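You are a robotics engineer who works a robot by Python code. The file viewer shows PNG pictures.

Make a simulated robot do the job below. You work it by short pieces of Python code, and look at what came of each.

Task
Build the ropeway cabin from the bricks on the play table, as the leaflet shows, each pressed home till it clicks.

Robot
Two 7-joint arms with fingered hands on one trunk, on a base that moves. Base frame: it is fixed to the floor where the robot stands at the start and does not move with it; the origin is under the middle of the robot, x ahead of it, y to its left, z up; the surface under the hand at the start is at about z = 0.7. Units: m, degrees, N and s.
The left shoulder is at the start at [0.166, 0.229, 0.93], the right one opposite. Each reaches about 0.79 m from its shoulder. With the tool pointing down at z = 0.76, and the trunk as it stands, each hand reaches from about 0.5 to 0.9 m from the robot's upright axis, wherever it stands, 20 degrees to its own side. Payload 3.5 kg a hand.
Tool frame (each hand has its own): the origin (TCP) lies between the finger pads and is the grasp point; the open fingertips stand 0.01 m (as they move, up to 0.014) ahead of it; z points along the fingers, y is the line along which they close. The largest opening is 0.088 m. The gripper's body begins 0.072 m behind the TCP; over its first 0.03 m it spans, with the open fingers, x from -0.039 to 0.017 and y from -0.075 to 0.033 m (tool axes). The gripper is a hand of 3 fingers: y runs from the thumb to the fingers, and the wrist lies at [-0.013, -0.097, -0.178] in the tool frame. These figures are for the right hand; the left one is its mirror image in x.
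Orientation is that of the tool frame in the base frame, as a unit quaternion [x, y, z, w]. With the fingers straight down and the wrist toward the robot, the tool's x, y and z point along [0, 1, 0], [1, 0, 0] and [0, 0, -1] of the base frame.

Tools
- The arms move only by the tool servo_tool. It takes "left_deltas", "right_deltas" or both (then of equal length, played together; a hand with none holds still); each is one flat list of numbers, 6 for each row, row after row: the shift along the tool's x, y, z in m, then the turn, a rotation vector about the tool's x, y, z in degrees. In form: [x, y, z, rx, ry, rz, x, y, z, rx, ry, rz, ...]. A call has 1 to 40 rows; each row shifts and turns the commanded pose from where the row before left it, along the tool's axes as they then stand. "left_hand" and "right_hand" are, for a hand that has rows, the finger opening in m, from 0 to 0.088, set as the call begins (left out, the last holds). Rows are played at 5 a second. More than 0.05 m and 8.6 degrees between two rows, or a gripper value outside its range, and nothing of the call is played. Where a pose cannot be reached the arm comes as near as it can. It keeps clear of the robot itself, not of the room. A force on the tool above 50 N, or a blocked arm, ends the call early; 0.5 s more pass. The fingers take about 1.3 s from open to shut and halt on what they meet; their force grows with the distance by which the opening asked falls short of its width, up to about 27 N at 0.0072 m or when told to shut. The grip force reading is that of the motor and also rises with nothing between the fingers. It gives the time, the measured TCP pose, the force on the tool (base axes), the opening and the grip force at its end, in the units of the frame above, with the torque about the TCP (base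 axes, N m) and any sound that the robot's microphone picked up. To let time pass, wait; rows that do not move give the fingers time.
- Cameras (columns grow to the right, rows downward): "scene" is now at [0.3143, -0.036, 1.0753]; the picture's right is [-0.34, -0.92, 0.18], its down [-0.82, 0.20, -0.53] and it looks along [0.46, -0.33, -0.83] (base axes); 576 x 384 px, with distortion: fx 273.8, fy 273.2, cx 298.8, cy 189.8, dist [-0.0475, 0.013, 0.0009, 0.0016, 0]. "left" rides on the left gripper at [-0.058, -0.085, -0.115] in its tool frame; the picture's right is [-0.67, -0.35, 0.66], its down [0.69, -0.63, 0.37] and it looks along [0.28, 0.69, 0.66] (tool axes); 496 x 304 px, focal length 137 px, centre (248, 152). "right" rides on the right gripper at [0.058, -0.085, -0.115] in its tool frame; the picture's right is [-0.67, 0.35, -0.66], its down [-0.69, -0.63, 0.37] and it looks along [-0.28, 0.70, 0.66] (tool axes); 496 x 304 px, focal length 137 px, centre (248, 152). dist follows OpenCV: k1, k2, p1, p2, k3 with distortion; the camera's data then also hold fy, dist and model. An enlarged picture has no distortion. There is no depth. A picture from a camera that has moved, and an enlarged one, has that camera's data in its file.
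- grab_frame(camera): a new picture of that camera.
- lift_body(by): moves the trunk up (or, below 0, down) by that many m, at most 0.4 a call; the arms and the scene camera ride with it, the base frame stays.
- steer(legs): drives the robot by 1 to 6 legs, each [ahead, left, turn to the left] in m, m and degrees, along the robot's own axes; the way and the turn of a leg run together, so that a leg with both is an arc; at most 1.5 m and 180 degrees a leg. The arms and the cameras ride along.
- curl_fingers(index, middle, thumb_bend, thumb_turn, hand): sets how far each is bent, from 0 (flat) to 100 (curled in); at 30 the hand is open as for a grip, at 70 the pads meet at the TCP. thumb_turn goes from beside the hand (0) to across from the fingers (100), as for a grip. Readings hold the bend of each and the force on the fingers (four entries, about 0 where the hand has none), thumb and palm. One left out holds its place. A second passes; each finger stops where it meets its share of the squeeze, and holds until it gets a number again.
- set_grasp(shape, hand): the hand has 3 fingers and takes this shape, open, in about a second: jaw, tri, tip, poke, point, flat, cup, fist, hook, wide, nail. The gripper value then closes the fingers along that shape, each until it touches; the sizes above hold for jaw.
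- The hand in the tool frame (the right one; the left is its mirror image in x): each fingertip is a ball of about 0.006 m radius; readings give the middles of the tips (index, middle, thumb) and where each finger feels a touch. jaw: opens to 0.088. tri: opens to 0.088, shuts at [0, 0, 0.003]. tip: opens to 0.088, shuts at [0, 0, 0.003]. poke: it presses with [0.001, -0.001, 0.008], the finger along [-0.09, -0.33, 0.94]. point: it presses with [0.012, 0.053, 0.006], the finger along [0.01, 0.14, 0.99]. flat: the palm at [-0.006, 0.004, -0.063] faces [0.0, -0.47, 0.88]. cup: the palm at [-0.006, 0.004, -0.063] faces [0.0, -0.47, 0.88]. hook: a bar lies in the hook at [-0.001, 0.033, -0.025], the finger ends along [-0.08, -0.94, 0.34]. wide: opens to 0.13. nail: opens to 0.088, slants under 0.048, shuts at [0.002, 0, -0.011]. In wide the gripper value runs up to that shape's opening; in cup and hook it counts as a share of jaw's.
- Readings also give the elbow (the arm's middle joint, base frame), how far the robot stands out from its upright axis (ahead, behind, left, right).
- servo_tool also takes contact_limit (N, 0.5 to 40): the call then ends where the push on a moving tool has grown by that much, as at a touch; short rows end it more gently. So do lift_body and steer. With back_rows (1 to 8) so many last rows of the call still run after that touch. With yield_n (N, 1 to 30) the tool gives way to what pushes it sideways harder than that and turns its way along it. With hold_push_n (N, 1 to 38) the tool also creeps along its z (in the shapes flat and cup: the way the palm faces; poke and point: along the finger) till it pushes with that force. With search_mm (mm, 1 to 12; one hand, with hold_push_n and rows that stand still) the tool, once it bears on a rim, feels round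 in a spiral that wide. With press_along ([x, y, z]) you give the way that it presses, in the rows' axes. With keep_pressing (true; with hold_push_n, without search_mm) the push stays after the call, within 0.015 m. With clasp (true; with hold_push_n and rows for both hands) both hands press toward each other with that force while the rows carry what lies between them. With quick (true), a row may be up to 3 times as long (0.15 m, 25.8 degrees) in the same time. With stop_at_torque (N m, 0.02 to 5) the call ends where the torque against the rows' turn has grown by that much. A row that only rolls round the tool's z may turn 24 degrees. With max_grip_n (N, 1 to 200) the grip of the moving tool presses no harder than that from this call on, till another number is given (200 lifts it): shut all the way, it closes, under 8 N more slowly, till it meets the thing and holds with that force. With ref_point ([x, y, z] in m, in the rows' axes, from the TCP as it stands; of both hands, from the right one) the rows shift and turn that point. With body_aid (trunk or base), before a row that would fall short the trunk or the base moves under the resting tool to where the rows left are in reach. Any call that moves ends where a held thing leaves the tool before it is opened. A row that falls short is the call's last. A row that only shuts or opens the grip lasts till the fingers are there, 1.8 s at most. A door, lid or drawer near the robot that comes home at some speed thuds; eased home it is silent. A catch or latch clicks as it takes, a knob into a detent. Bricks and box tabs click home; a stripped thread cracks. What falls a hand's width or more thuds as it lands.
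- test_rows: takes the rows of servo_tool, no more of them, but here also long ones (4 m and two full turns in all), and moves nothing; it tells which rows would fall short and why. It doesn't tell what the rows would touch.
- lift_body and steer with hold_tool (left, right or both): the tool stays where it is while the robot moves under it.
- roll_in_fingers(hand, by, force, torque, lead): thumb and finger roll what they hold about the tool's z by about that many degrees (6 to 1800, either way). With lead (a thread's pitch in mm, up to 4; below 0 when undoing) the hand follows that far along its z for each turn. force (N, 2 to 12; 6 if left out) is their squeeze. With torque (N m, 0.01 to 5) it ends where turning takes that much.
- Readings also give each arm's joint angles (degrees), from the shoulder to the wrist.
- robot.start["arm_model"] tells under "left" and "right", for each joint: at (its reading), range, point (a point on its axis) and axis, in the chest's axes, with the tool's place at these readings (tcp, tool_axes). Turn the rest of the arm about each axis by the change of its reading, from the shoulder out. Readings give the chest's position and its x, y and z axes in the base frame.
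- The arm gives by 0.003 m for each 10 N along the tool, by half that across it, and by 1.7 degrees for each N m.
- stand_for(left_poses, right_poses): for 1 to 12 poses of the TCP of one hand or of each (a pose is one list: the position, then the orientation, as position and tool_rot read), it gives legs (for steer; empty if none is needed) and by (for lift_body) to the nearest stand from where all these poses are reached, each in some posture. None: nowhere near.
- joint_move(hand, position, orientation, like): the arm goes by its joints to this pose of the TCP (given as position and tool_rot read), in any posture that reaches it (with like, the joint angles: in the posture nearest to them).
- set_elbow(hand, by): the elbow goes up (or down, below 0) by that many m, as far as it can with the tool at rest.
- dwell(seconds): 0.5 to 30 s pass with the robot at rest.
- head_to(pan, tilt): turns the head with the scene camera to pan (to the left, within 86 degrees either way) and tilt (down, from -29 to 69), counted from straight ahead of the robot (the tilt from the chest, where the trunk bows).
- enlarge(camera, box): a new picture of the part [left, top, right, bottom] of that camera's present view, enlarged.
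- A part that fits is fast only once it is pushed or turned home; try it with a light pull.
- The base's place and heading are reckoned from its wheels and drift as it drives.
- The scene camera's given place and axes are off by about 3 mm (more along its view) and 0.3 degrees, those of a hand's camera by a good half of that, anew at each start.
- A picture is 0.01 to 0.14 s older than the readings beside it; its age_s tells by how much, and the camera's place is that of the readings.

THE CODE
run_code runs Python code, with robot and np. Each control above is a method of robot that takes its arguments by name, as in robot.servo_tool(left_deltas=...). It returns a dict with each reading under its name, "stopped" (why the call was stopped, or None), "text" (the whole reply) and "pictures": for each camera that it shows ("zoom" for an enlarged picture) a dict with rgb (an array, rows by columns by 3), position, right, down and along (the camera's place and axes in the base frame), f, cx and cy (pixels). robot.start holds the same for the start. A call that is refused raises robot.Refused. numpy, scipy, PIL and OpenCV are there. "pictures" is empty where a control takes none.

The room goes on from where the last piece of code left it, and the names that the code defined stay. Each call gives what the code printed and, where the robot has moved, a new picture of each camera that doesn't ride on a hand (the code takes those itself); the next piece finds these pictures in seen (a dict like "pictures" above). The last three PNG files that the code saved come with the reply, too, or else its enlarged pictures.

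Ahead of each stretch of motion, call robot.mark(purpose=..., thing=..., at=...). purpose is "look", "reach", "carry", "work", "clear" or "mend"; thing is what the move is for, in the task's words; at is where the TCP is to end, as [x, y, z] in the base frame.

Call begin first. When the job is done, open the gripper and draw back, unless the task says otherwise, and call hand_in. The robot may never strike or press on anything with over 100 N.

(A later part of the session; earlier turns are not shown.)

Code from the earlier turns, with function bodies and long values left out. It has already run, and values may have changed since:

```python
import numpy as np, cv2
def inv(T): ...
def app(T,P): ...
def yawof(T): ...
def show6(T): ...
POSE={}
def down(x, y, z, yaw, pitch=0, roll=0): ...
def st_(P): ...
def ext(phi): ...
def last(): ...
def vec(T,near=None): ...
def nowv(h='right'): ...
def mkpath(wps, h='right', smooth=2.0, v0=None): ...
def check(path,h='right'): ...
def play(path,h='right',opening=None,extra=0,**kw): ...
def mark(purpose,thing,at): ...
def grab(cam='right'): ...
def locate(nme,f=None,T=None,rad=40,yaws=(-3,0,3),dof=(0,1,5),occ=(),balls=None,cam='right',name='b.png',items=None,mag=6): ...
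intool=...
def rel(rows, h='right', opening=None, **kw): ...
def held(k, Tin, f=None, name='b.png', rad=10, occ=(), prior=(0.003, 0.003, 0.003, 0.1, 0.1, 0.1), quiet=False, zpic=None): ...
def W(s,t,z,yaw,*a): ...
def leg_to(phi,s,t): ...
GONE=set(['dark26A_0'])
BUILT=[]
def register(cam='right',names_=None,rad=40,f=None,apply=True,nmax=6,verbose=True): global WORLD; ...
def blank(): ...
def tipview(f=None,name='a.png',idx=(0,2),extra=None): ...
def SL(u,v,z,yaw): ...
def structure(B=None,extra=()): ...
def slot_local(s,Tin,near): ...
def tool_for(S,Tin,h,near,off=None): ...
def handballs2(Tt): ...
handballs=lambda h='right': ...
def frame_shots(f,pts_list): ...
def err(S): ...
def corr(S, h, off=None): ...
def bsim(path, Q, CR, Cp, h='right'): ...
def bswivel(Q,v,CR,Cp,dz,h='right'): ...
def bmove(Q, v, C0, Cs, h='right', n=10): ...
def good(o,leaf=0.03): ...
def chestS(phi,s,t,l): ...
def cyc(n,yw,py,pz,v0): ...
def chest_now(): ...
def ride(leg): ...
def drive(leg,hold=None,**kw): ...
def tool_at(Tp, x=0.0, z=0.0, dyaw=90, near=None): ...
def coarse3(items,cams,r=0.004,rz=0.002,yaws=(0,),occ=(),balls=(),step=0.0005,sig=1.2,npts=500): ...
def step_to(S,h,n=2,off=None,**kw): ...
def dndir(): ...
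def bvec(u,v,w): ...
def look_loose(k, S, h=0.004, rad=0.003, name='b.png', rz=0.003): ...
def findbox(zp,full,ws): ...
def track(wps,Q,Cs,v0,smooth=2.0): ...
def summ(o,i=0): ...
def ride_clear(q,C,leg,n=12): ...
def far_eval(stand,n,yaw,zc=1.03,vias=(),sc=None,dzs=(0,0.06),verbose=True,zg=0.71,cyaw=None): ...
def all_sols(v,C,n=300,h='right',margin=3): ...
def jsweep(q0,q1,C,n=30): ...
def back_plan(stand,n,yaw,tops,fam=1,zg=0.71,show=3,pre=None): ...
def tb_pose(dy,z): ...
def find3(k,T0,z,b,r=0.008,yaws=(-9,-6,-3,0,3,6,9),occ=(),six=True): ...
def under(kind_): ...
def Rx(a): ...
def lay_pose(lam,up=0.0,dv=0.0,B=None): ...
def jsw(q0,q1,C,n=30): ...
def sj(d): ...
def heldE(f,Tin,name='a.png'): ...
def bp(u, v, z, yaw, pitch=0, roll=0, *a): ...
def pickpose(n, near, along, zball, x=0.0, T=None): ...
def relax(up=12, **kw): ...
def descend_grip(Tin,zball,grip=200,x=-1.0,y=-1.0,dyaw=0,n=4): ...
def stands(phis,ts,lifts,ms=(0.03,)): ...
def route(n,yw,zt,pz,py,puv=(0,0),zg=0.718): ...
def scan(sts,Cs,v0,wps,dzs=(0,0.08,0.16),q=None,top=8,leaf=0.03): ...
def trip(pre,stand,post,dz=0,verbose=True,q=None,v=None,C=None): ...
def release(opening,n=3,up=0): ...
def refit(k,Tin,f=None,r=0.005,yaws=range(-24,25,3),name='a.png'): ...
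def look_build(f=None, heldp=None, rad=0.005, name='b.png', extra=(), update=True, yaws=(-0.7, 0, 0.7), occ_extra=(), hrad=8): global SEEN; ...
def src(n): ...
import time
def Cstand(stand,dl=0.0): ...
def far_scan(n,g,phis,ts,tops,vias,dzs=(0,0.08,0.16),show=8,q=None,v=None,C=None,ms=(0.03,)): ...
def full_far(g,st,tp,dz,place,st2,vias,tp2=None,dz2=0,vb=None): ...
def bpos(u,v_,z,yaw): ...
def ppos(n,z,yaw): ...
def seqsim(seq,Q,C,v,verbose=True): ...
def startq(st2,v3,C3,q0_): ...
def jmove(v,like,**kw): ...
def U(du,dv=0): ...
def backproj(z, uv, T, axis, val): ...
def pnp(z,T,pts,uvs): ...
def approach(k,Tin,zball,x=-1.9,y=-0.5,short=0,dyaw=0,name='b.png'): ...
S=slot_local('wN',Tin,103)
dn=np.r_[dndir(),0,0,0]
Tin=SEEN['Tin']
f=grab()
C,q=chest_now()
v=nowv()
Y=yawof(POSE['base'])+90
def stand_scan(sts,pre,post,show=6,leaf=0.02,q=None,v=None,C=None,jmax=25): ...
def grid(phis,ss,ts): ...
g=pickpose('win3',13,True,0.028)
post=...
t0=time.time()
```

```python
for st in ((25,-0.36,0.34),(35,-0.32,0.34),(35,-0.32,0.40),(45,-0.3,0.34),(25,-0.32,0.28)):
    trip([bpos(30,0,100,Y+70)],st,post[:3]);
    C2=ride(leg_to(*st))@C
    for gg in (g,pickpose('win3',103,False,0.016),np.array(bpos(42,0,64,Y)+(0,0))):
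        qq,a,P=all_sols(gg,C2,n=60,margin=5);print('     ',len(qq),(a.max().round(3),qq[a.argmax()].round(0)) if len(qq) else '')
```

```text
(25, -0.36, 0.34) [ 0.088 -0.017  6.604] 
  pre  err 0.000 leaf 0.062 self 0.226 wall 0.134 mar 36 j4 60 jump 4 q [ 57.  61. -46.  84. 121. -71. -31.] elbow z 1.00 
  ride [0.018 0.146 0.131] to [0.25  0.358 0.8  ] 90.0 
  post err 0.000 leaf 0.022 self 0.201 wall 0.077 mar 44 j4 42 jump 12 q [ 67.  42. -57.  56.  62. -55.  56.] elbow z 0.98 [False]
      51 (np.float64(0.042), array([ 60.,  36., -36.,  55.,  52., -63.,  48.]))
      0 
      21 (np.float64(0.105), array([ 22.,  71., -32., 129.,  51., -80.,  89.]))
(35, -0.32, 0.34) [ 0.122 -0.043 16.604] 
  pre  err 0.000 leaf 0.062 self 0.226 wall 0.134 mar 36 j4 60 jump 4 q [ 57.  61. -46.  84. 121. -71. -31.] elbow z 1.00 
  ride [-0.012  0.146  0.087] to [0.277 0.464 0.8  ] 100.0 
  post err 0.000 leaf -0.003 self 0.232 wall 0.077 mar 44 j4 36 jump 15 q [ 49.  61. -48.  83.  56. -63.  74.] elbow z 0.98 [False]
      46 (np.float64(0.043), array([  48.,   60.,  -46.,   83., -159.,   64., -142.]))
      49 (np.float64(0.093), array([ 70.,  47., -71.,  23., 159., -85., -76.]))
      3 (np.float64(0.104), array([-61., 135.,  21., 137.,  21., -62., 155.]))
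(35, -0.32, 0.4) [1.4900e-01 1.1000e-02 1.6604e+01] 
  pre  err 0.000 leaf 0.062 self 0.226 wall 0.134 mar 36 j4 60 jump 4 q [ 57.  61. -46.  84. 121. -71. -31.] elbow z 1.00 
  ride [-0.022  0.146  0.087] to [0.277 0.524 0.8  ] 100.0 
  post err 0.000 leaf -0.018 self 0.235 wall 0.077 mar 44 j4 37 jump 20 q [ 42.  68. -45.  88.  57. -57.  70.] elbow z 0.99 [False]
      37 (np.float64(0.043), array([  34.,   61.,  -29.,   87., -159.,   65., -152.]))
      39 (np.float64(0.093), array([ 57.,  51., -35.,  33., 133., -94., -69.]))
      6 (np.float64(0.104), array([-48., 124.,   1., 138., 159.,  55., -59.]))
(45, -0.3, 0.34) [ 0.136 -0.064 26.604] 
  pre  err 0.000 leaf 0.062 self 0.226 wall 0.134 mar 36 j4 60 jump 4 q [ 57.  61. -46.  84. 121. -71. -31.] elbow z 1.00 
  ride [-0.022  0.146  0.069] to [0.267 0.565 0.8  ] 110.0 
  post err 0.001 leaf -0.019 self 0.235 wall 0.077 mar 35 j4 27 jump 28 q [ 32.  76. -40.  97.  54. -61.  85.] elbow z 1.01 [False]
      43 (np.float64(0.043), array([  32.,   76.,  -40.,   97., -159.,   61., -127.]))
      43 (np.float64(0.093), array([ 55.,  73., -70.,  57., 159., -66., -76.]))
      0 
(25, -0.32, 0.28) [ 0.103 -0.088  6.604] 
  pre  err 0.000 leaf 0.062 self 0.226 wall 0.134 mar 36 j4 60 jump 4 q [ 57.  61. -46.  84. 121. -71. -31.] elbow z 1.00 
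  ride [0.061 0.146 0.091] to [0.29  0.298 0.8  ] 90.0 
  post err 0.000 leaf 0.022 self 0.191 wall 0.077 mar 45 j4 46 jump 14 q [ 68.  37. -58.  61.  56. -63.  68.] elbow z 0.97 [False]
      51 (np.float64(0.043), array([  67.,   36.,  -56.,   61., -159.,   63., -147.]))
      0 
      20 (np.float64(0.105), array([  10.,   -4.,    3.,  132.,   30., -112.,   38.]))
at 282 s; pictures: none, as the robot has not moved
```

```python
post=[W(0.37,0.29,0.79,20),(g[0],g[1],0.765,g[3]),tuple(g),(g[0],g[1],0.765,g[3]),W(0.37,0.29,0.785,13),bpos(56,10,90,Y),bpos(42,0,64,Y)]
res=stand_scan(grid((15,20,25,30),(-0.39,-0.375,-0.36,-0.34),(0.30,0.34,0.38)),[W(0.19,0.20,0.80,60)],post,leaf=0.025)
```

```text
pre err 0.001 leaf 0.063 self 0.226 wall 0.133 mar 36 j4 57 jump 5 q [ 51.  71. -45.  87. 112. -57. -16.] elbow z 1.02
43 ok of 48
  0.059 (25, -0.375, 0.38) [0.09 0.03 6.6 ] [0.055 0.146 0.146] [0.273 0.331 0.8  ] 
      err 0.000 leaf 0.037 self 0.214 wall 0.100 mar 53 j4 16 jump 11 q [ 33.  88. -50. 128.  45. -61.  95.] elbow z 1.06
  0.059 (25, -0.375, 0.34) [ 0.07 -0.01  6.6 ] [0.087 0.146 0.146] [0.273 0.291 0.8  ] 
      err 0.000 leaf 0.037 self 0.203 wall 0.100 mar 53 j4 17 jump 12 q [ 39.  81. -53. 127.  48. -70.  98.] elbow z 1.04
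  0.059 (25, -0.39, 0.34) [ 0.06 -0.01  6.6 ] [0.078 0.146 0.161] [0.258 0.291 0.8  ] 
      err 0.000 leaf 0.037 self 0.198 wall 0.100 mar 53 j4 20 jump 13 q [ 41.  80. -54. 124.  49. -68.  95.] elbow z 1.04
  0.059 (25, -0.39, 0.38) [0.07 0.03 6.6 ] [0.046 0.146 0.161] [0.258 0.331 0.8  ] 
      err 0.001 leaf 0.037 self 0.210 wall 0.100 mar 53 j4 19 jump 12 q [ 35.  87. -51. 125.  47. -59.  92.] elbow z 1.06
  0.059 (25, -0.375, 0.3) [ 0.06 -0.05  6.6 ] [0.117 0.146 0.146] [0.273 0.251 0.8  ] 
      err 0.000 leaf 0.037 self 0.191 wall 0.100 mar 54 j4 19 jump 12 q [ 45.  73. -57. 125.  51. -78. 101.] elbow z 1.01
  0.059 (25, -0.36, 0.3) [ 0.07 -0.05  6.6 ] [0.125 0.146 0.131] [0.288 0.251 0.8  ] 
      err 0.000 leaf 0.037 self 0.195 wall 0.100 mar 54 j4 16 jump 12 q [ 44.  73. -56. 128.  50. -81. 103.] elbow z 1.01
at 282 s; pictures: none, as the robot has not moved
```

```python
mark('reach','third window',g[:3])
v=nowv();p=mkpath([(v[0]+0.005,v[1]-0.02,0.80,v[3]-8),W(0.25,0.19,0.80,25)]);check(p);r=play(p,opening=0.080)
T_=trip(None,(25,-0.383,0.33),post[:3])
```

```text
sim: rows 12 ikerr 0.0001 leaf 0.065@0 table/wall 0.136 self 0.227 jointmargin 36(j5) q_end [ 57.  69. -52.  84.  83. -52.  32.] elbow [ 0.175 -0.518  1.029]
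test: every row is in reach
t=284.4 stop=None | tcp [ 499.2 -318.8  798.6] ypr [25.08  0.28  0.23] | F [0.3, 0.1, 0.1] M [-0.01, -0.02, -0.04] | open 0.0799 grip 0.1 ff [0.0, 0.0, 0.0, 0.0, 0.0, 0.0]
   q [56.9, 68.7, -51.5, 83.5, 82.9, -52.4, 31.2] elbow [0.1752, -0.5152, 1.0337] clear [0.183, 0.145, 0.242] chest [-0.1512, -0.1019, 1.0971] tips [[0.005, 0.0459, 0.0033], [-0.0094, 0.0462, 0.0042], [-0.0007, -0.0458, 0.0025]]
   * right joints allow a turn about the tool's z of : [110.0, -70.0]
(25, -0.383, 0.33) [ 0.063 -0.018  6.604] 
   
  ride [0.102 0.145 0.154] to [0.328 0.275 0.799] 32.0 
  post err 0.000 leaf 0.039 self 0.190 wall 0.077 mar 59 j4 28 jump 10 q [ 71.  36. -58.  42.  65. -51.  46.] elbow z 0.98 [ True]
at 284 s; pictures: scene
```

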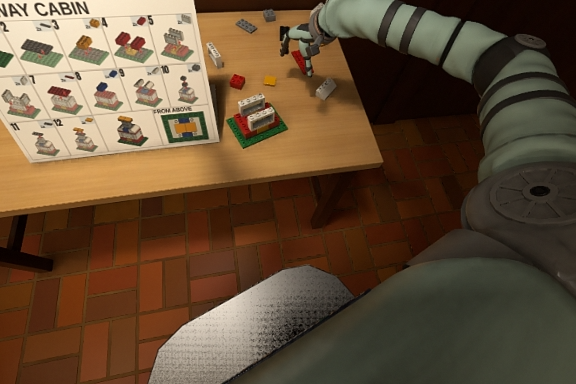

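```python
r=drive(T_['leg']);f=grab();register(f=f)
g=pickpose('win3',13,True,0.028);hov=g.copy();hov[2]=0.760
p=mkpath([W(0.375,0.33,0.78,19),hov]);s=check(p)
if s['leaf']>0.025 if isinstance(s,dict) and np.ndim(s['leaf'])==0 else True:
    r=play(p)
    f=grab();T,z=locate('win3',f);Tin=intool(T,z);print(show6(Tin))
```

```text
t=286.0 stop=None | tcp [ 584.8 -237.6  799.9] ypr [31.29  0.06  0.1 ] | F [0.1, 0.7, 0.7] M [0.0, -0.01, -0.03] | open 0.0799 grip 0.0 ff [0.1, 0.1, 0.0, 0.0, 0.0, 0.0]
   q [56.8, 68.9, -51.5, 84.1, 82.0, -52.4, 32.4] elbow [0.2875, -0.4742, 1.0303] clear [0.099, 0.146, 0.242] chest [-0.0849, -0.0973, 1.0979] tips [[0.005, 0.0459, 0.0033], [-0.0094, 0.0462, 0.0042], [-0.0007, -0.0458, 0.0025]]
   stand [25.096 -0.386  0.334]
reg [('red22', 0.97, 0.96, [1.5, -2.2], 0.03), ('tileA', 1.04, 0.94, [1.5, -2.5], 0.18), ('win3', 0.98, 0.93, [1.7, -2.1], -0.02), ('red26A', 0.74, 0.88, [1.6, -2.7], 0.28), ('blue', 1.0, 0.92, [1.6, -1.8], 0.05), ('black', 0.86, 0.91, [2.0, -2.5], 0.13)]
shift mm [ 1.7 -2.3] yaw 0.03 resid 0.5
sim: rows 6 ikerr 0.0002 leaf 0.032@5 table/wall 0.106 self 0.197 jointmargin 46(j4) q_end [ 72.  40. -57.  48.  67. -56.  49.] elbow [ 0.333 -0.319  0.995]
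test: every row is in reach
t=287.6 stop=None | tcp [ 660.5 -131.1  761.7] ypr [13.7  -0.25  0.05] | F [-0.6, -0.3, -0.5] M [0.03, -0.05, -0.03] | open 0.0799 grip 0.1 ff [0.0, 0.0, 0.1, 0.0, 0.0, 0.1]
   q [71.4, 39.7, -55.8, 48.1, 66.1, -55.6, 49.0] elbow [0.3288, -0.3202, 0.997] clear [0.031, 0.108, 0.197] chest [-0.0856, -0.0956, 1.0963] tips [[0.005, 0.0459, 0.0033], [-0.0094, 0.0462, 0.0042], [-0.0007, -0.0458, 0.0025]]
   * right joints allow a turn about the tool's z of : [40.0, -30.0]
win3 score 0.90 xyz(mm) [ 659.   -133.47  700.  ] ypr [13.72  0.    0.  ] shift [-0.8 -1.7  0. ] frac 0.95 rms 0.52 
   6dof xyz(mm) [ 658.84 -133.32  700.46] ypr [ 1.374e+01 -1.700e-01  1.000e-02] sd [0.15 0.08 0.25 0.14 0.17 0.11] 0.46
xyz(mm) [-2.06 -2.07 62.37] ypr [  89.92   -0.29 -179.95]
at 288 s; pictures: scene, b.png
```

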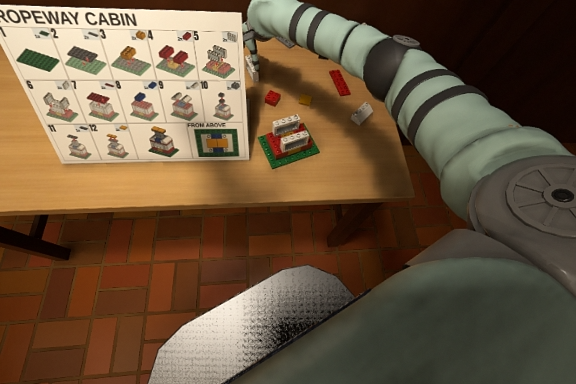

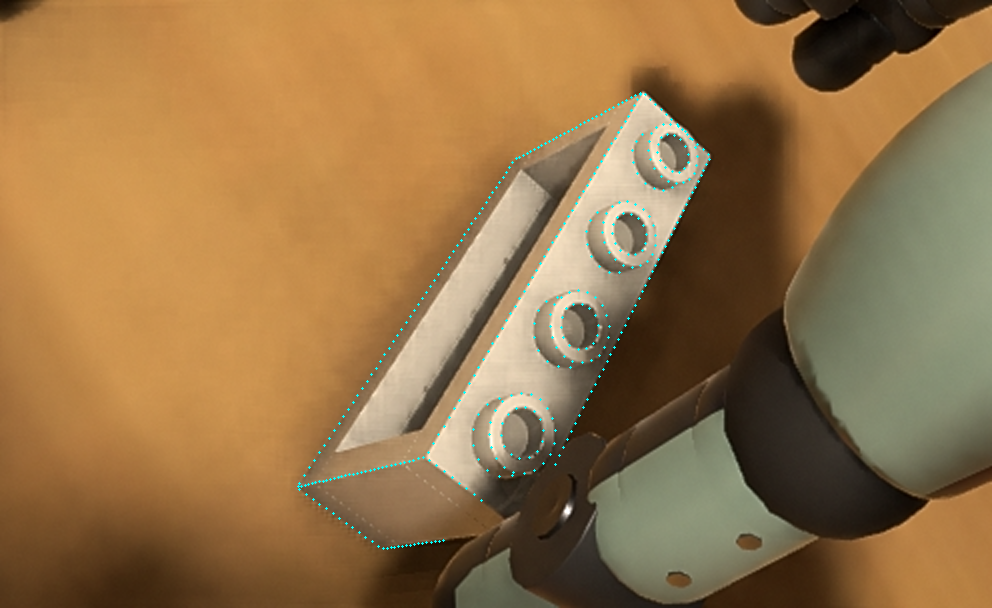

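```python
Tin=descend_grip(Tin,30.5,grip=11,x=1.3,y=-0.3,n=7)
Tin,z=held('win',Tin)
print((app(inv(Tin),np.array(last()['right_fingertips']))*1000).round(1))
```

```text
t=288.7 stop=None | tcp [ 659.9 -134.4  729.8] ypr [13.7  -0.16 -0.02] | F [-0.7, -0.2, 0.1] M [-0.01, -0.05, 0.01] | open 0.0799 grip 0.1 ff [0.0, 0.1, 0.0, 0.1, 0.1, 0.1]
   q [69.8, 37.0, -56.1, 43.0, 64.4, -50.5, 45.7] elbow [0.3267, -0.3089, 0.9849] clear [0.045, 0.076, 0.192] chest [-0.0856, -0.0955, 1.0963] tips [[0.005, 0.0459, 0.0033], [-0.0094, 0.0462, 0.0042], [-0.0007, -0.0458, 0.0025]]
   * right joints allow a turn about the tool's z of : [40.0, -10.0]
t=291.2 stop=None | tcp [ 659.9 -134.5  730. ] ypr [13.7  -0.16 -0.02] | F [0.1, -0.6, 0.7] M [-0.02, -0.01, 0.03] | open 0.0484 grip 0.0 ff [0.5, 0.3, 0.0, 0.0, 0.7, 0.1]
   q [69.9, 37.0, -56.1, 43.0, 64.4, -50.5, 45.8] elbow [0.3267, -0.3089, 0.9849] clear [0.045, 0.076, 0.192] chest [-0.0856, -0.0956, 1.0963] tips [[0.0046, 0.0367, 0.0031], [-0.0102, 0.0117, 0.0041], [-0.0001, -0.0376, 0.0024]]
   * left_mean force : [-0.02, -0.02, 0.07]
   * right_mean force : [0.08, 0.0, 0.07]
   * right_touch : [[0.0053, 0.0316, 0.0022], None, [-0.0002, -0.0321, 0.0018]]
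   * right joints allow a turn about the tool's z of : [40.0, -10.0]
held win xyz(mm) [ 1.76 -1.44 30.97] ypr [ 88.43  -0.38 178.71] sd [0.19 0.08 0.23 0.13 0.18 0.11] frac 0.98 rms 0.45
[[ 38.    1.2  28.2]
 [ 12.6 -12.9  26.7]
 [-36.4  -1.5  28.3]]
at 291 s; pictures: scene, b.png
```

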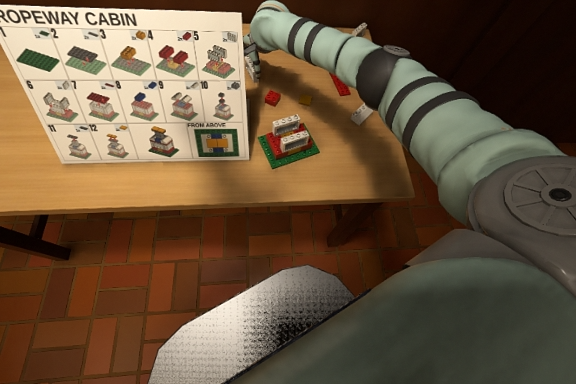

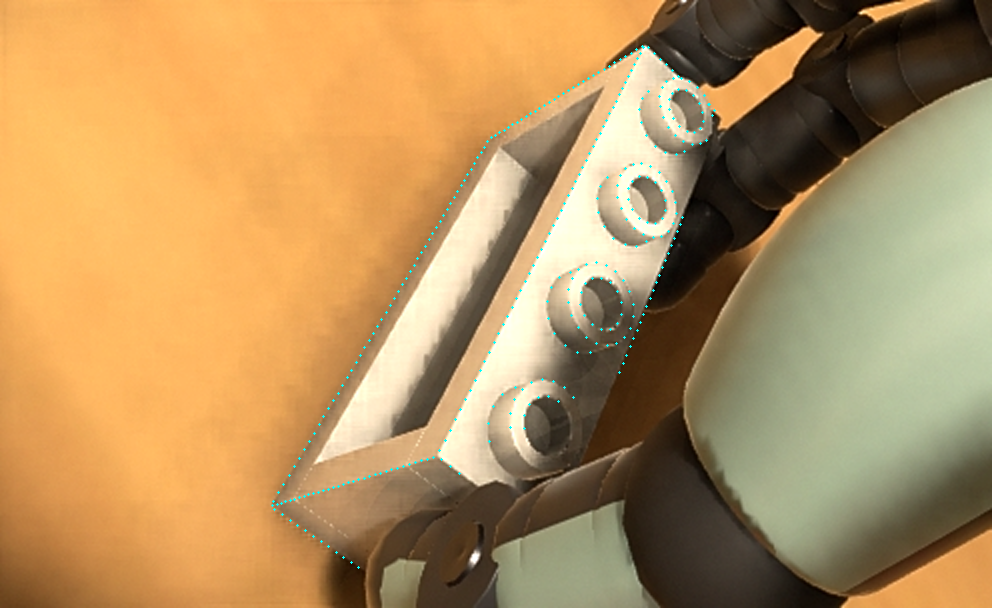

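```python
r=rel([(0,0,0)]*4)
Tin,z=held('win',Tin)
print((app(inv(Tin),np.array(last()['right_fingertips']))*1000).round(1))
```

```text
t=292.1 stop=None | tcp [ 659.7 -134.5  730.2] ypr [13.7  -0.16 -0.02] | F [-0.3, 0.3, 0.7] M [-0.02, 0.0, -0.03] | open 0.0418 grip 11.4 ff [8.3, 1.0, 0.1, 0.1, 9.0, 0.0]
   q [69.9, 37.0, -56.1, 43.0, 64.4, -50.6, 45.8] elbow [0.3267, -0.3089, 0.9849] clear [0.044, 0.076, 0.192] chest [-0.0858, -0.0957, 1.0963] tips [[0.0066, 0.0365, 0.0025], [-0.0097, 0.0033, 0.0026], [0.0005, -0.0349, 0.0024]]
   * left_mean force : [0.04, -0.13, 0.12]
   * right_mean force : [-0.07, 0.17, 0.68]
   * right_touch : [[0.005, 0.0333, 0.0028], [-0.0028, 0.0161, -0.0058], [-0.0003, -0.0314, 0.002]]
   * right joints allow a turn about the tool's z of : [40.0, -10.0]
held win xyz(mm) [ 0.94  0.11 30.78] ypr [ 87.39  -0.24 176.27] sd [0.2  0.08 0.24 0.14 0.19 0.11] frac 0.98 rms 0.43
[[ 36.5   2.1  28.6]
 [  2.6 -12.6  27.4]
 [-35.1  -0.7  28.2]]
at 292 s; pictures: scene, b.png
```

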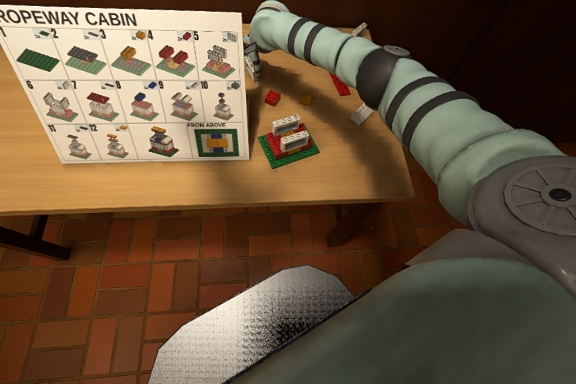

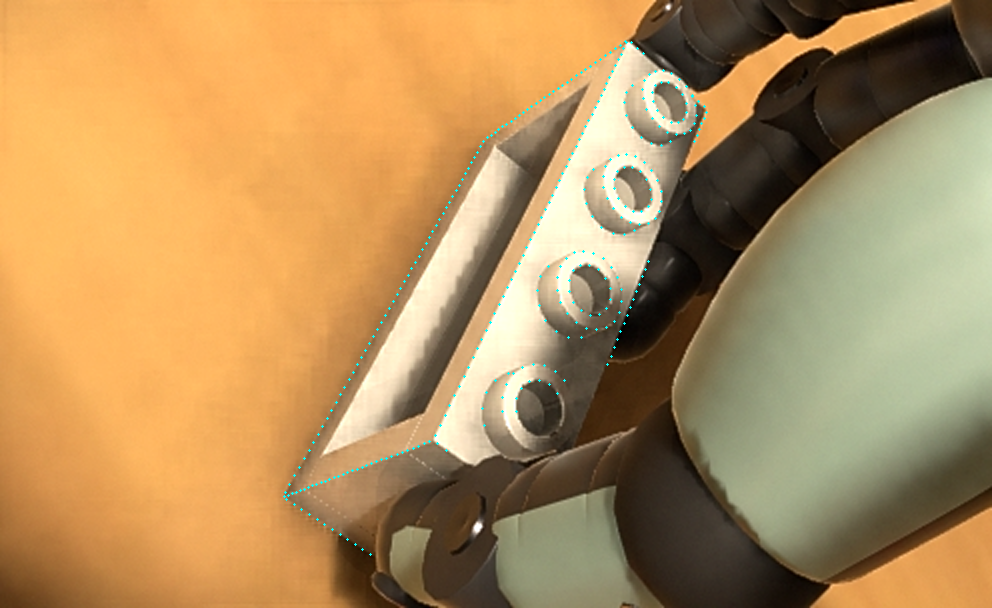

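```python
GONE.add('win3') if isinstance(GONE,set) else GONE.append('win3')
S=slot_local('wR',Tin,13);tgt=tool_for(S,Tin,0.014,13,off=U(10));print(tgt)
mark('carry','third window',tgt[:3])
v=nowv();a=np.array(bpos(62,55,90,tgt[3]))
p=mkpath([(v[0],v[1],v[2]+0.03,v[3]),W(0.36,0.30,0.785,13),tuple(a),tgt]);check(p)
print((app(inv(POSE['base']),np.array(p)[:,:3])*1000).round(0))
```

```text
[ 0.42207488 -0.24770757  0.77665342 11.21016602 -0.07092124  3.73301158]
sim: rows 10 ikerr 0.0002 leaf 0.035@2 table/wall 0.086 self 0.194 jointmargin 19(j4) q_end [ 37.  82. -49. 125.  51. -66.  97.] elbow [ 0.223 -0.54   1.044]
test: every row is in reach
[[  1. 257.  40.]
 [ 12. 247.  57.]
 [ 37. 227.  73.]
 [ 61. 197.  82.]
 [ 69. 161.  86.]
 [ 67. 119.  88.]
 [ 63.  78.  88.]
 [ 59.  37.  85.]
 [ 55.  10.  79.]
 [ 53.  -0.  77.]]
at 292 s; pictures: scene
```

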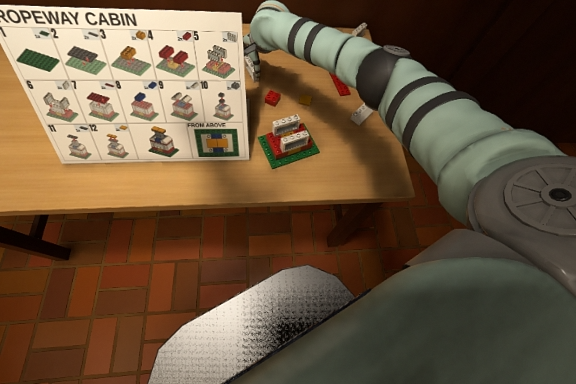

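```python
r=play(p)
f=grab();Tin=refit('win',Tin,f,r=0.003,yaws=(-3,-1.5,0,1.5,3),name=None)
look_build(f,heldp=('win',Tin),rad=0.006,hrad=0);Tin=SEEN['Tin'];err(S)
print((app(inv(Tin),np.array(last()['right_fingertips']))*1000).round(1))
```

```text
t=294.6 stop=None | tcp [ 422.4 -245.9  777.6] ypr [11.    0.24  4.09] | F [-0.1, 0.3, 0.6] M [0.02, 0.0, 0.0] | open 0.0391 grip 11.4 ff [9.4, 0.5, 0.0, 0.0, 9.2, 0.0]
   q [38.5, 82.1, -50.7, 124.9, 50.9, -66.1, 97.2] elbow [0.2262, -0.5366, 1.0467] clear [0.117, 0.123, 0.256] chest [-0.0864, -0.0965, 1.0987] tips [[0.0055, 0.0373, 0.0024], [-0.0088, 0.0014, 0.0025], [0.0004, -0.0339, 0.0026]]
   * right_touch : [[0.0055, 0.0342, 0.0034], [-0.0027, 0.0152, -0.0045], [0.0011, -0.0308, 0.0024]]
   * right joints allow a turn about the tool's z of : [50.0, -30.0]
score 0.9302644562187574
held win xyz(mm) [ 0.39  1.44 30.76] ypr [8.8180e+01 3.0000e-02 1.7524e+02] sd [0.17 0.06 0.22 0.12 0.16 0.1 ] frac 0.99 rms 0.52
held win xyz(mm) [ 0.4   1.36 30.64] ypr [8.816e+01 2.000e-02 1.752e+02] sd [0.17 0.06 0.23 0.12 0.16 0.1 ] frac 0.98 rms 0.52
build score 0.98 xyz(mm) [ 406.87 -193.37  701.12] ypr [-76.05   0.08   0.08] moved [-2.8  2.9  1.1] sd [0.04 0.03 0.07 0.04 0.03 0.03] frac 0.91 rms 0.65
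off slot: u 12.49 v 3.74 up 15.49 mm | tilt about u 0.09 about v -0.89 yaw -0.92 deg
[[ 36.1   1.6  28.5]
 [ -0.2 -11.5  27.3]
 [-35.2  -1.2  28. ]]
at 295 s; pictures: scene, b.png
```

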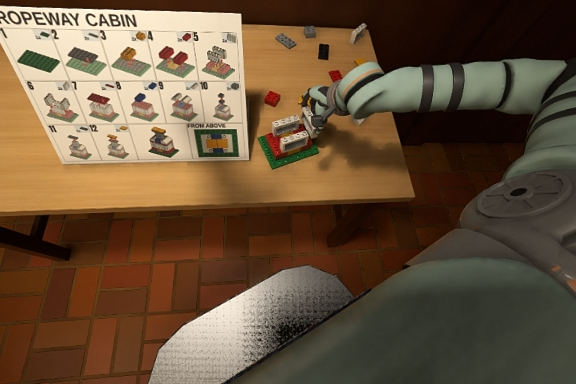

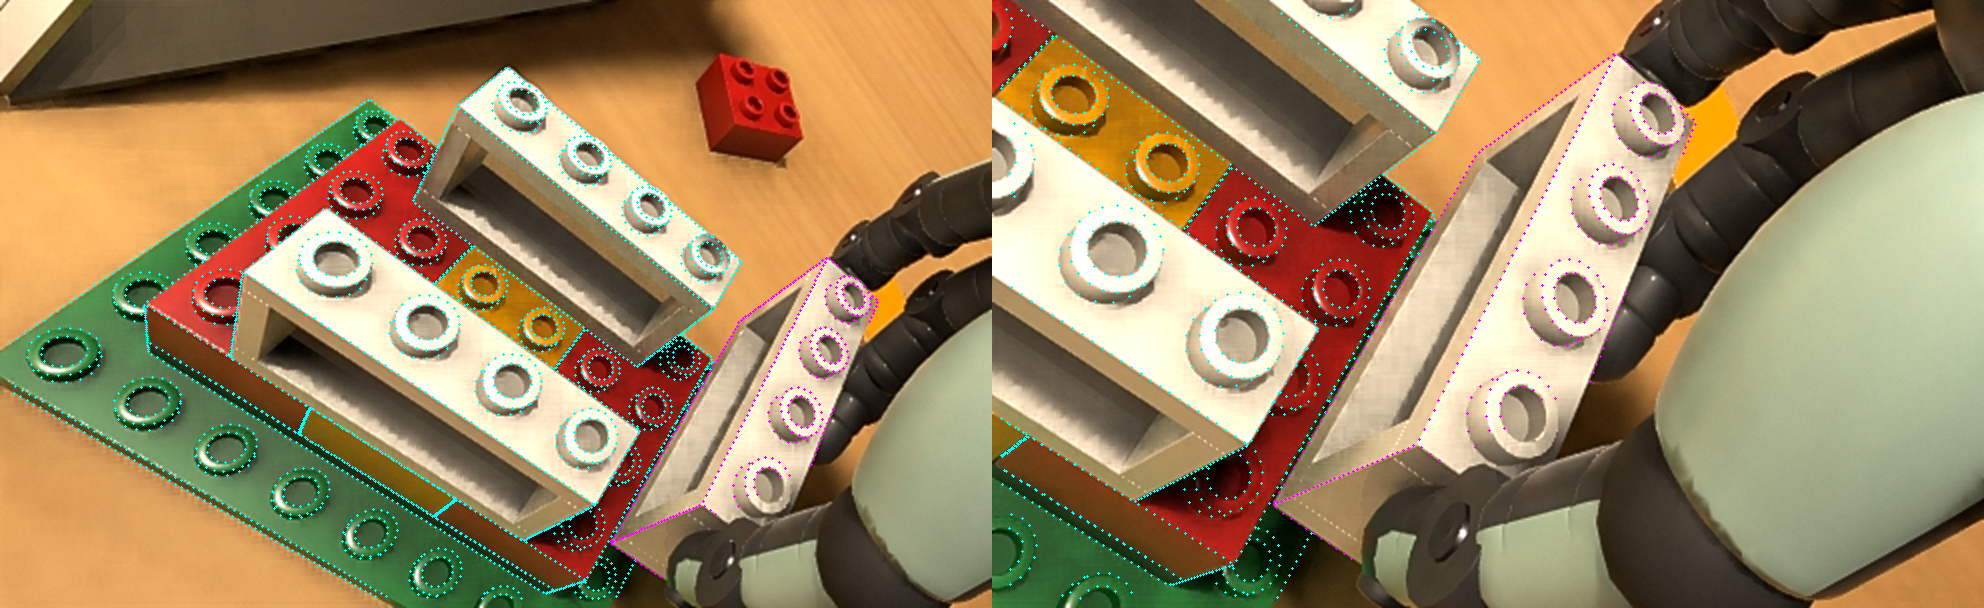

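```python
r=step_to(S,0.0065,n=3,off=U(2.0))
f=grab();look_build(f,heldp=('win',Tin),rad=0.003,hrad=3);Tin=SEEN['Tin'];err(S)
```

```text
t=295.8 stop=None | tcp [ 414.8 -237.5  768.8] ypr [ 1.216e+01 -1.000e-02  4.560e+00] | F [-0.4, -0.5, -0.3] M [-0.01, 0.0, 0.03] | open 0.0391 grip 10.5 ff [9.3, 0.5, 0.1, 0.1, 9.3, 0.0]
   q [37.6, 80.4, -51.1, 125.1, 48.8, -66.1, 97.6] elbow [0.2229, -0.5382, 1.0422] clear [0.108, 0.114, 0.255] chest [-0.0866, -0.0965, 1.0988] tips [[0.0055, 0.0373, 0.0024], [-0.0088, 0.0014, 0.0025], [0.0004, -0.0339, 0.0026]]
   * right_touch : [[0.0052, 0.0336, 0.0024], [-0.0027, 0.015, -0.0055], [0.0006, -0.0306, 0.0022]]
   * right joints allow a turn about the tool's z of : [50.0, -30.0]
held win xyz(mm) [ 0.29  1.28 30.57] ypr [ 8.8060e+01 -3.0000e-02  1.7499e+02] sd [0.18 0.06 0.24 0.22 0.18 0.12] frac 0.98 rms 0.56
build score 1.05 xyz(mm) [ 407.03 -193.26  699.75] ypr [-7.618e+01 -6.000e-02 -2.000e-02] moved [ 0.2  0.1 -0.2] sd [0.04 0.03 0.08 0.04 0.03 0.03] frac 0.92 rms 0.61
off slot: u 2.51 v -1.47 up 6.72 mm | tilt about u 0.08 about v -0.53 yaw 0.20 deg
at 296 s; pictures: scene, b.png
```

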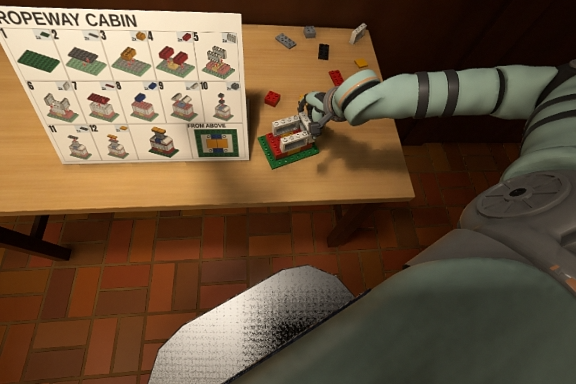

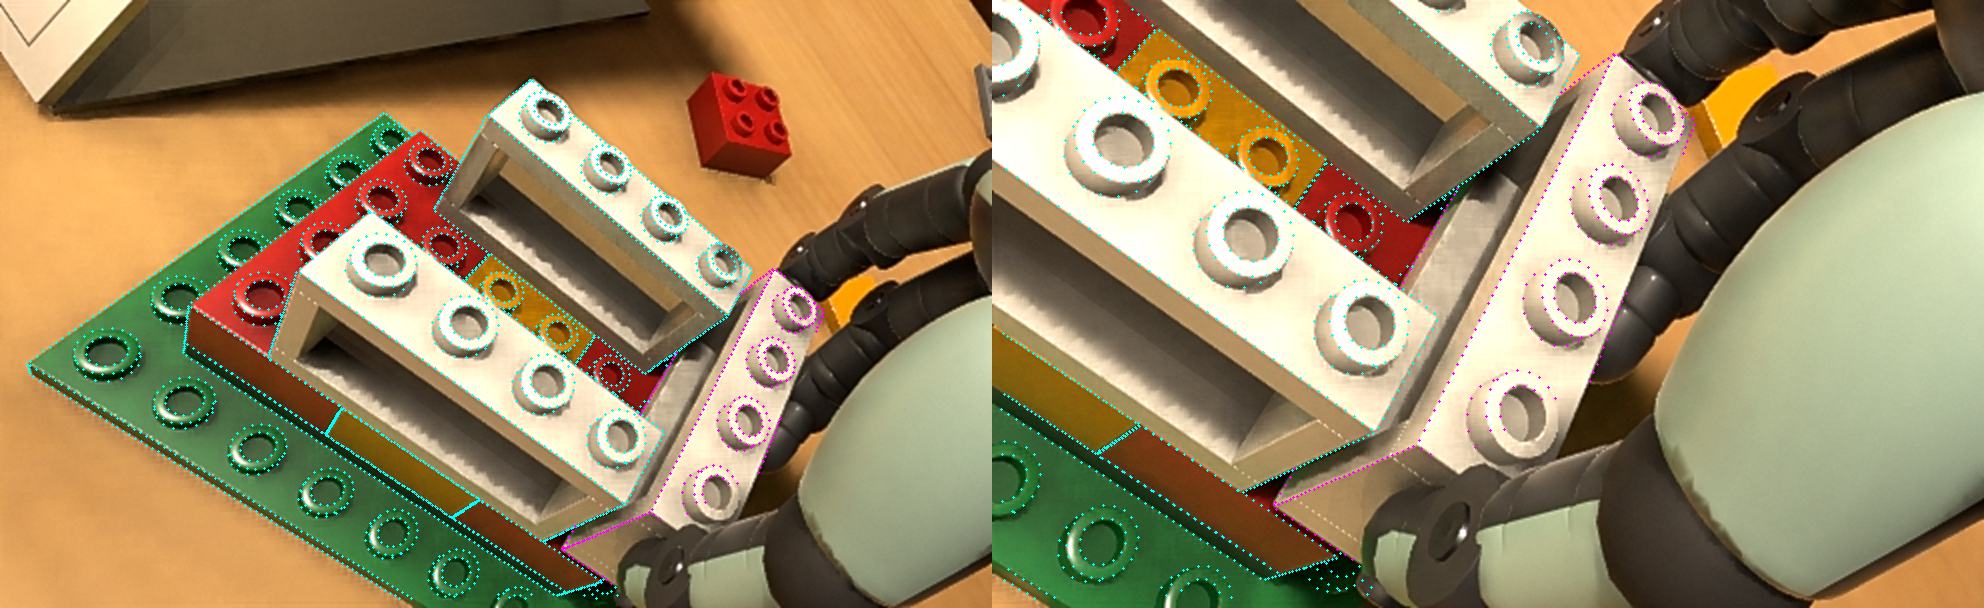

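```python
r=step_to(S,0.0054,n=2,off=U(0.2))
f=grab();look_build(f,heldp=('win',Tin),rad=0.002,hrad=3);Tin=SEEN['Tin'];err(S)
```

```text
t=296.6 stop=None | tcp [ 415.5 -234.3  768.8] ypr [12.14  0.42  5.1 ] | F [0.5, 1.0, 0.7] M [-0.01, 0.0, 0.01] | open 0.0391 grip 10.8 ff [9.5, 0.4, 0.0, 0.0, 9.2, 0.0]
   q [37.7, 80.2, -51.1, 124.7, 49.3, -65.3, 97.1] elbow [0.2252, -0.5342, 1.0416] clear [0.106, 0.114, 0.255] chest [-0.0866, -0.0965, 1.0987] tips [[0.0055, 0.0373, 0.0024], [-0.0085, 0.0023, 0.0022], [0.0004, -0.0339, 0.0026]]
   * right_touch : [[0.0049, 0.0344, 0.0027], [-0.0035, 0.0151, -0.0049], [0.001, -0.0309, 0.0025]]
   * right joints allow a turn about the tool's z of : [50.0, -30.0]
held win xyz(mm) [ 0.51  1.5  30.83] ypr [8.8240e+01 1.0000e-02 1.7542e+02] sd [0.19 0.06 0.25 0.19 0.2  0.13] frac 0.98 rms 0.48
build score 1.06 xyz(mm) [ 407.56 -192.82  701.9 ] ypr [-7.613e+01  1.000e-02  4.000e-02] moved [0.5 0.4 1.9] sd [0.04 0.03 0.08 0.04 0.03 0.03] frac 0.93 rms 0.64
off slot: u 0.28 v -0.49 up 5.84 mm | tilt about u -0.21 about v 0.63 yaw 0.02 deg
at 297 s; pictures: scene, b.png
```

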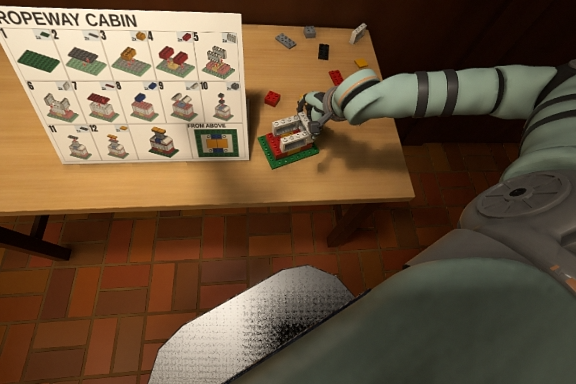

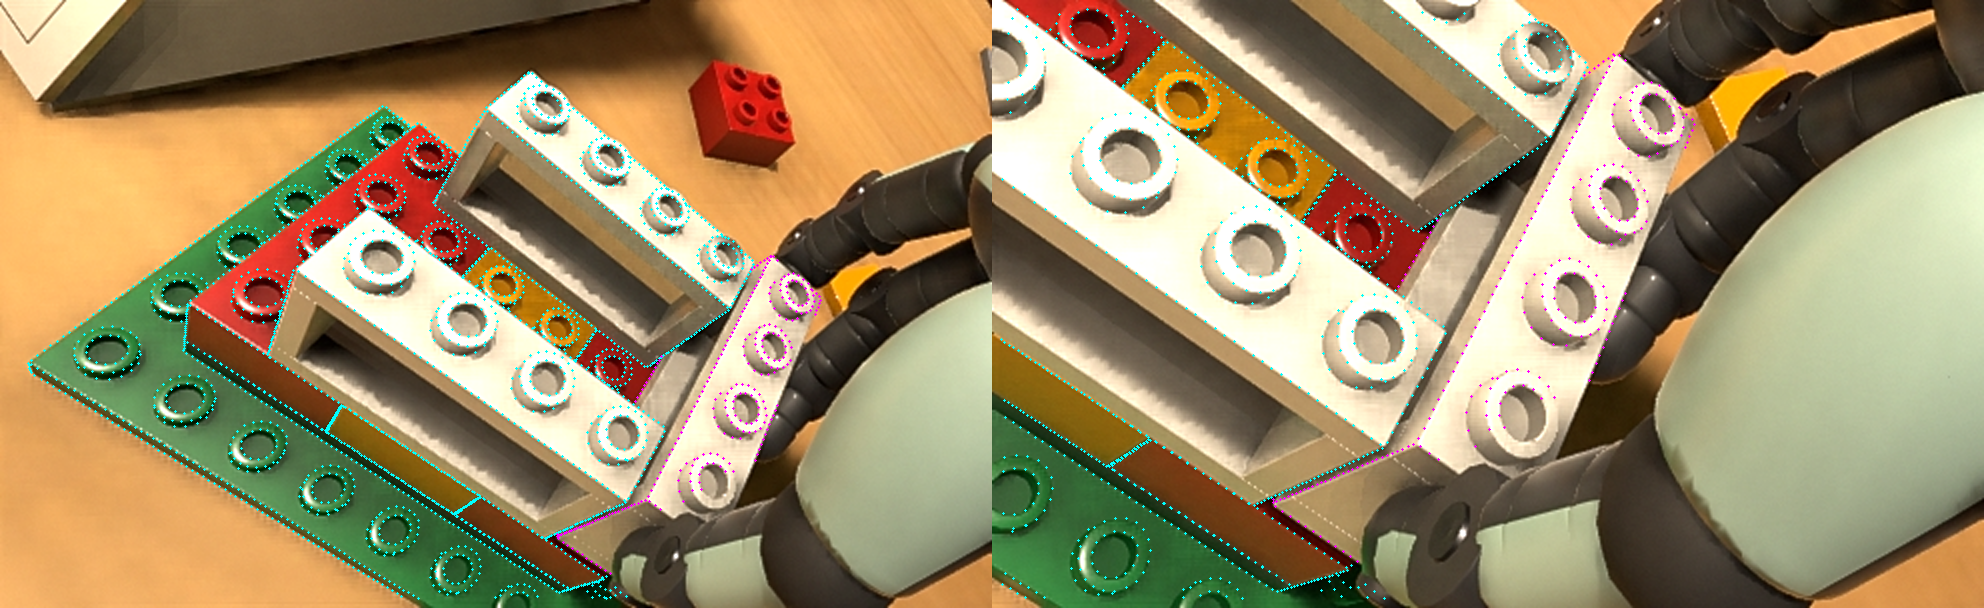

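```python
mark('work','third window',nowv()[:3]-[0,0,0.006])
d=corr(S,0.0046,U(0.1));dn=np.r_[dndir(),0,0,0]
r=rel([d,dn*2,dn*2,dn*2])
f=grab();look_build(f,heldp=('win',Tin),rad=0.003,hrad=8,name='b.png');Tin=SEEN['Tin'];err(S)
print((app(inv(Tin),np.array(last()['right_fingertips']))*1000).round(1))
```

```text
t=297.9 stop=None | tcp [ 415.8 -236.7  762.5] ypr [ 1.151e+01 -1.000e-02  4.730e+00] | F [0.6, -0.2, 6.6] M [0.01, -0.04, 0.01] | open 0.0396 grip 10.8 ff [8.8, 0.1, 0.0, 0.0, 8.6, 0.1]
   q [37.3, 79.1, -51.3, 124.2, 47.9, -66.3, 98.1] elbow [0.2278, -0.5352, 1.0347] clear [0.109, 0.108, 0.254] chest [-0.0879, -0.0966, 1.099] tips [[0.0064, 0.0367, 0.0032], [-0.008, 0.0005, 0.001], [-0.0008, -0.0343, 0.0023]]
   * right_touch : [[0.0051, 0.0341, 0.0033], None, [0.0013, -0.0302, 0.0016]]
   * right joints allow a turn about the tool's z of : [60.0, -30.0]
held win xyz(mm) [ 0.66  1.32 29.08] ypr [ 8.7760e+01 -5.0000e-02  1.7512e+02] sd [0.17 0.06 0.23 0.18 0.18 0.12] frac 0.97 rms 0.44
build score 1.05 xyz(mm) [ 406.73 -192.81  700.73] ypr [-7.625e+01 -2.000e-02  7.000e-02] moved [-0.8  0.   0.7] sd [0.04 0.03 0.09 0.04 0.03 0.03] frac 0.93 rms 0.63
off slot: u 0.16 v 0.21 up 2.58 mm | tilt about u 0.10 about v -0.23 yaw 0.17 deg
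[[ 35.6   2.1  26.2]
 [ -1.2 -11.   27.2]
 [-35.7  -2.3  26.6]]
at 298 s; pictures: scene, b.png
```

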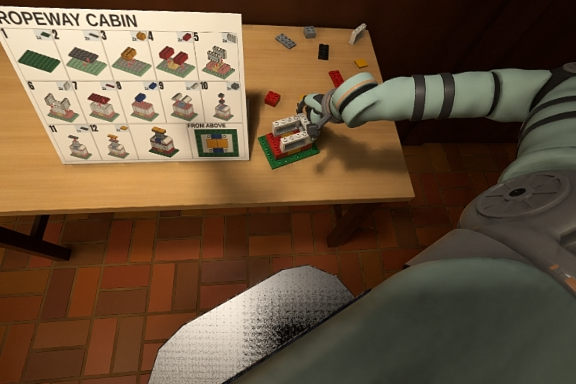

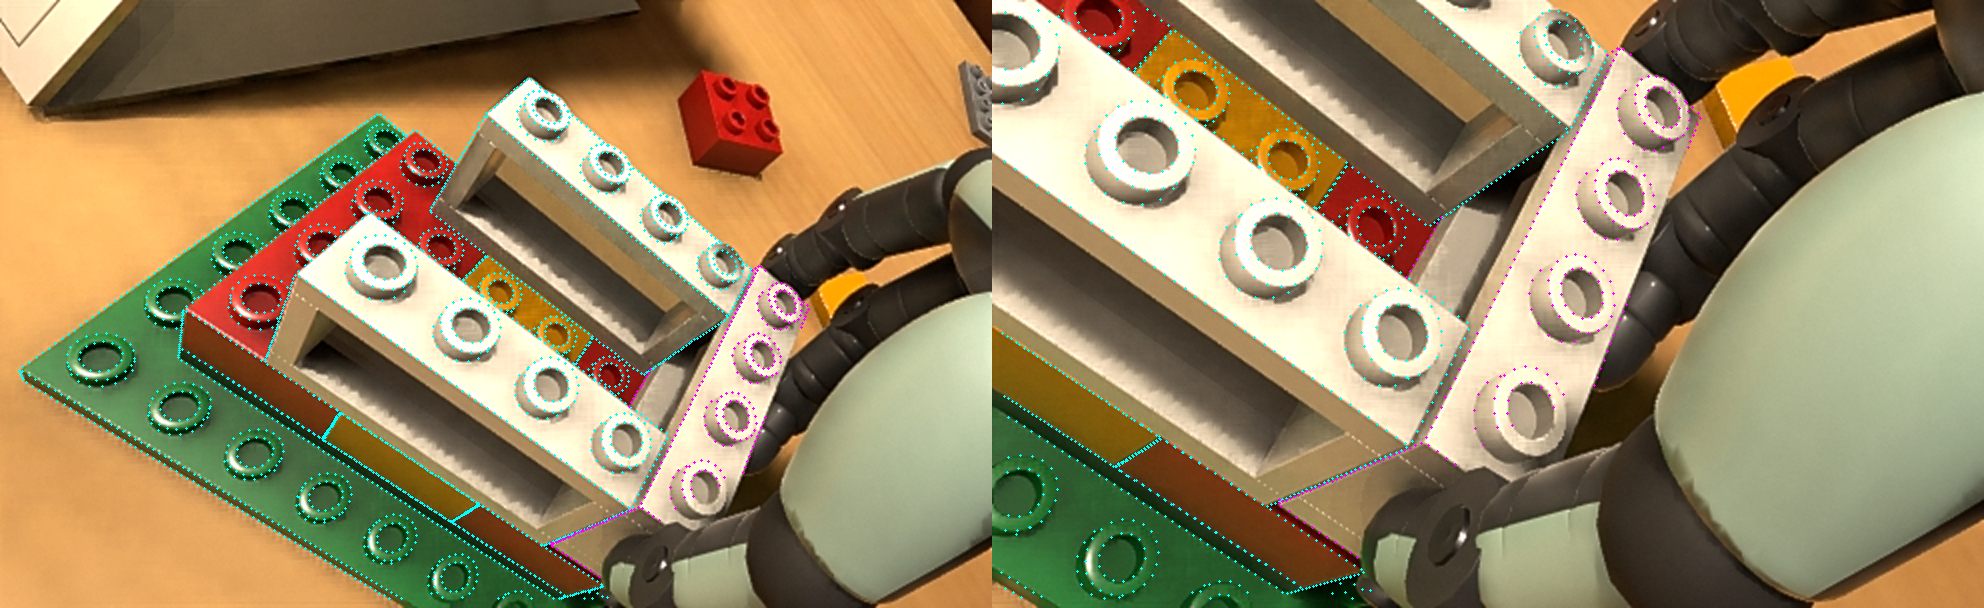

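```python
dn=np.r_[dndir(),0,0,0]
r=rel([dn*2]*4,opening=0.0,max_grip_n=16)
f=grab();look_build(f,heldp=('win',Tin),rad=0.003,hrad=10,name='b.png');Tin=SEEN['Tin'];err(S)
```

```text
t=299.0 stop=None | tcp [ 415.6 -235.4  759.1] ypr [ 1.151e+01 -1.000e-02  4.730e+00] | F [-0.7, -2.5, 15.7] M [0.06, -0.01, -0.07] | open 0.0354 grip 16.3 ff [13.9, 0.1, 0.1, 0.0, 14.8, 0.0]
   q [36.9, 78.3, -51.5, 123.4, 47.0, -65.9, 97.9] elbow [0.2239, -0.5325, 1.0312] clear [0.108, 0.104, 0.253] chest [-0.0899, -0.0974, 1.0995] tips [[0.0064, 0.0367, 0.0032], [-0.0095, -0.0026, 0.0001], [-0.0006, -0.0327, 0.0016]]
   * right_touch : [[0.0067, 0.0338, 0.0027], None, [-0.0004, -0.0296, 0.002]]
   * right joints allow a turn about the tool's z of : [60.0, -30.0]
   * heard : click
held win xyz(mm) [ 0.48  2.54 27.88] ypr [ 87.28   0.53 175.6 ] sd [0.64 0.18 0.72 0.69 0.64 0.25] frac 0.97 rms 0.51
build score 1.05 xyz(mm) [ 405.37 -193.53  701.24] ypr [-7.637e+01  7.000e-02  7.000e-02] moved [-1.4 -0.7  1.2] sd [0.04 0.03 0.08 0.04 0.03 0.03] frac 0.92 rms 0.62
off slot: u -0.02 v 1.48 up -1.32 mm | tilt about u 0.77 about v 0.29 yaw 0.62 deg
at 299 s; pictures: scene, b.png
```

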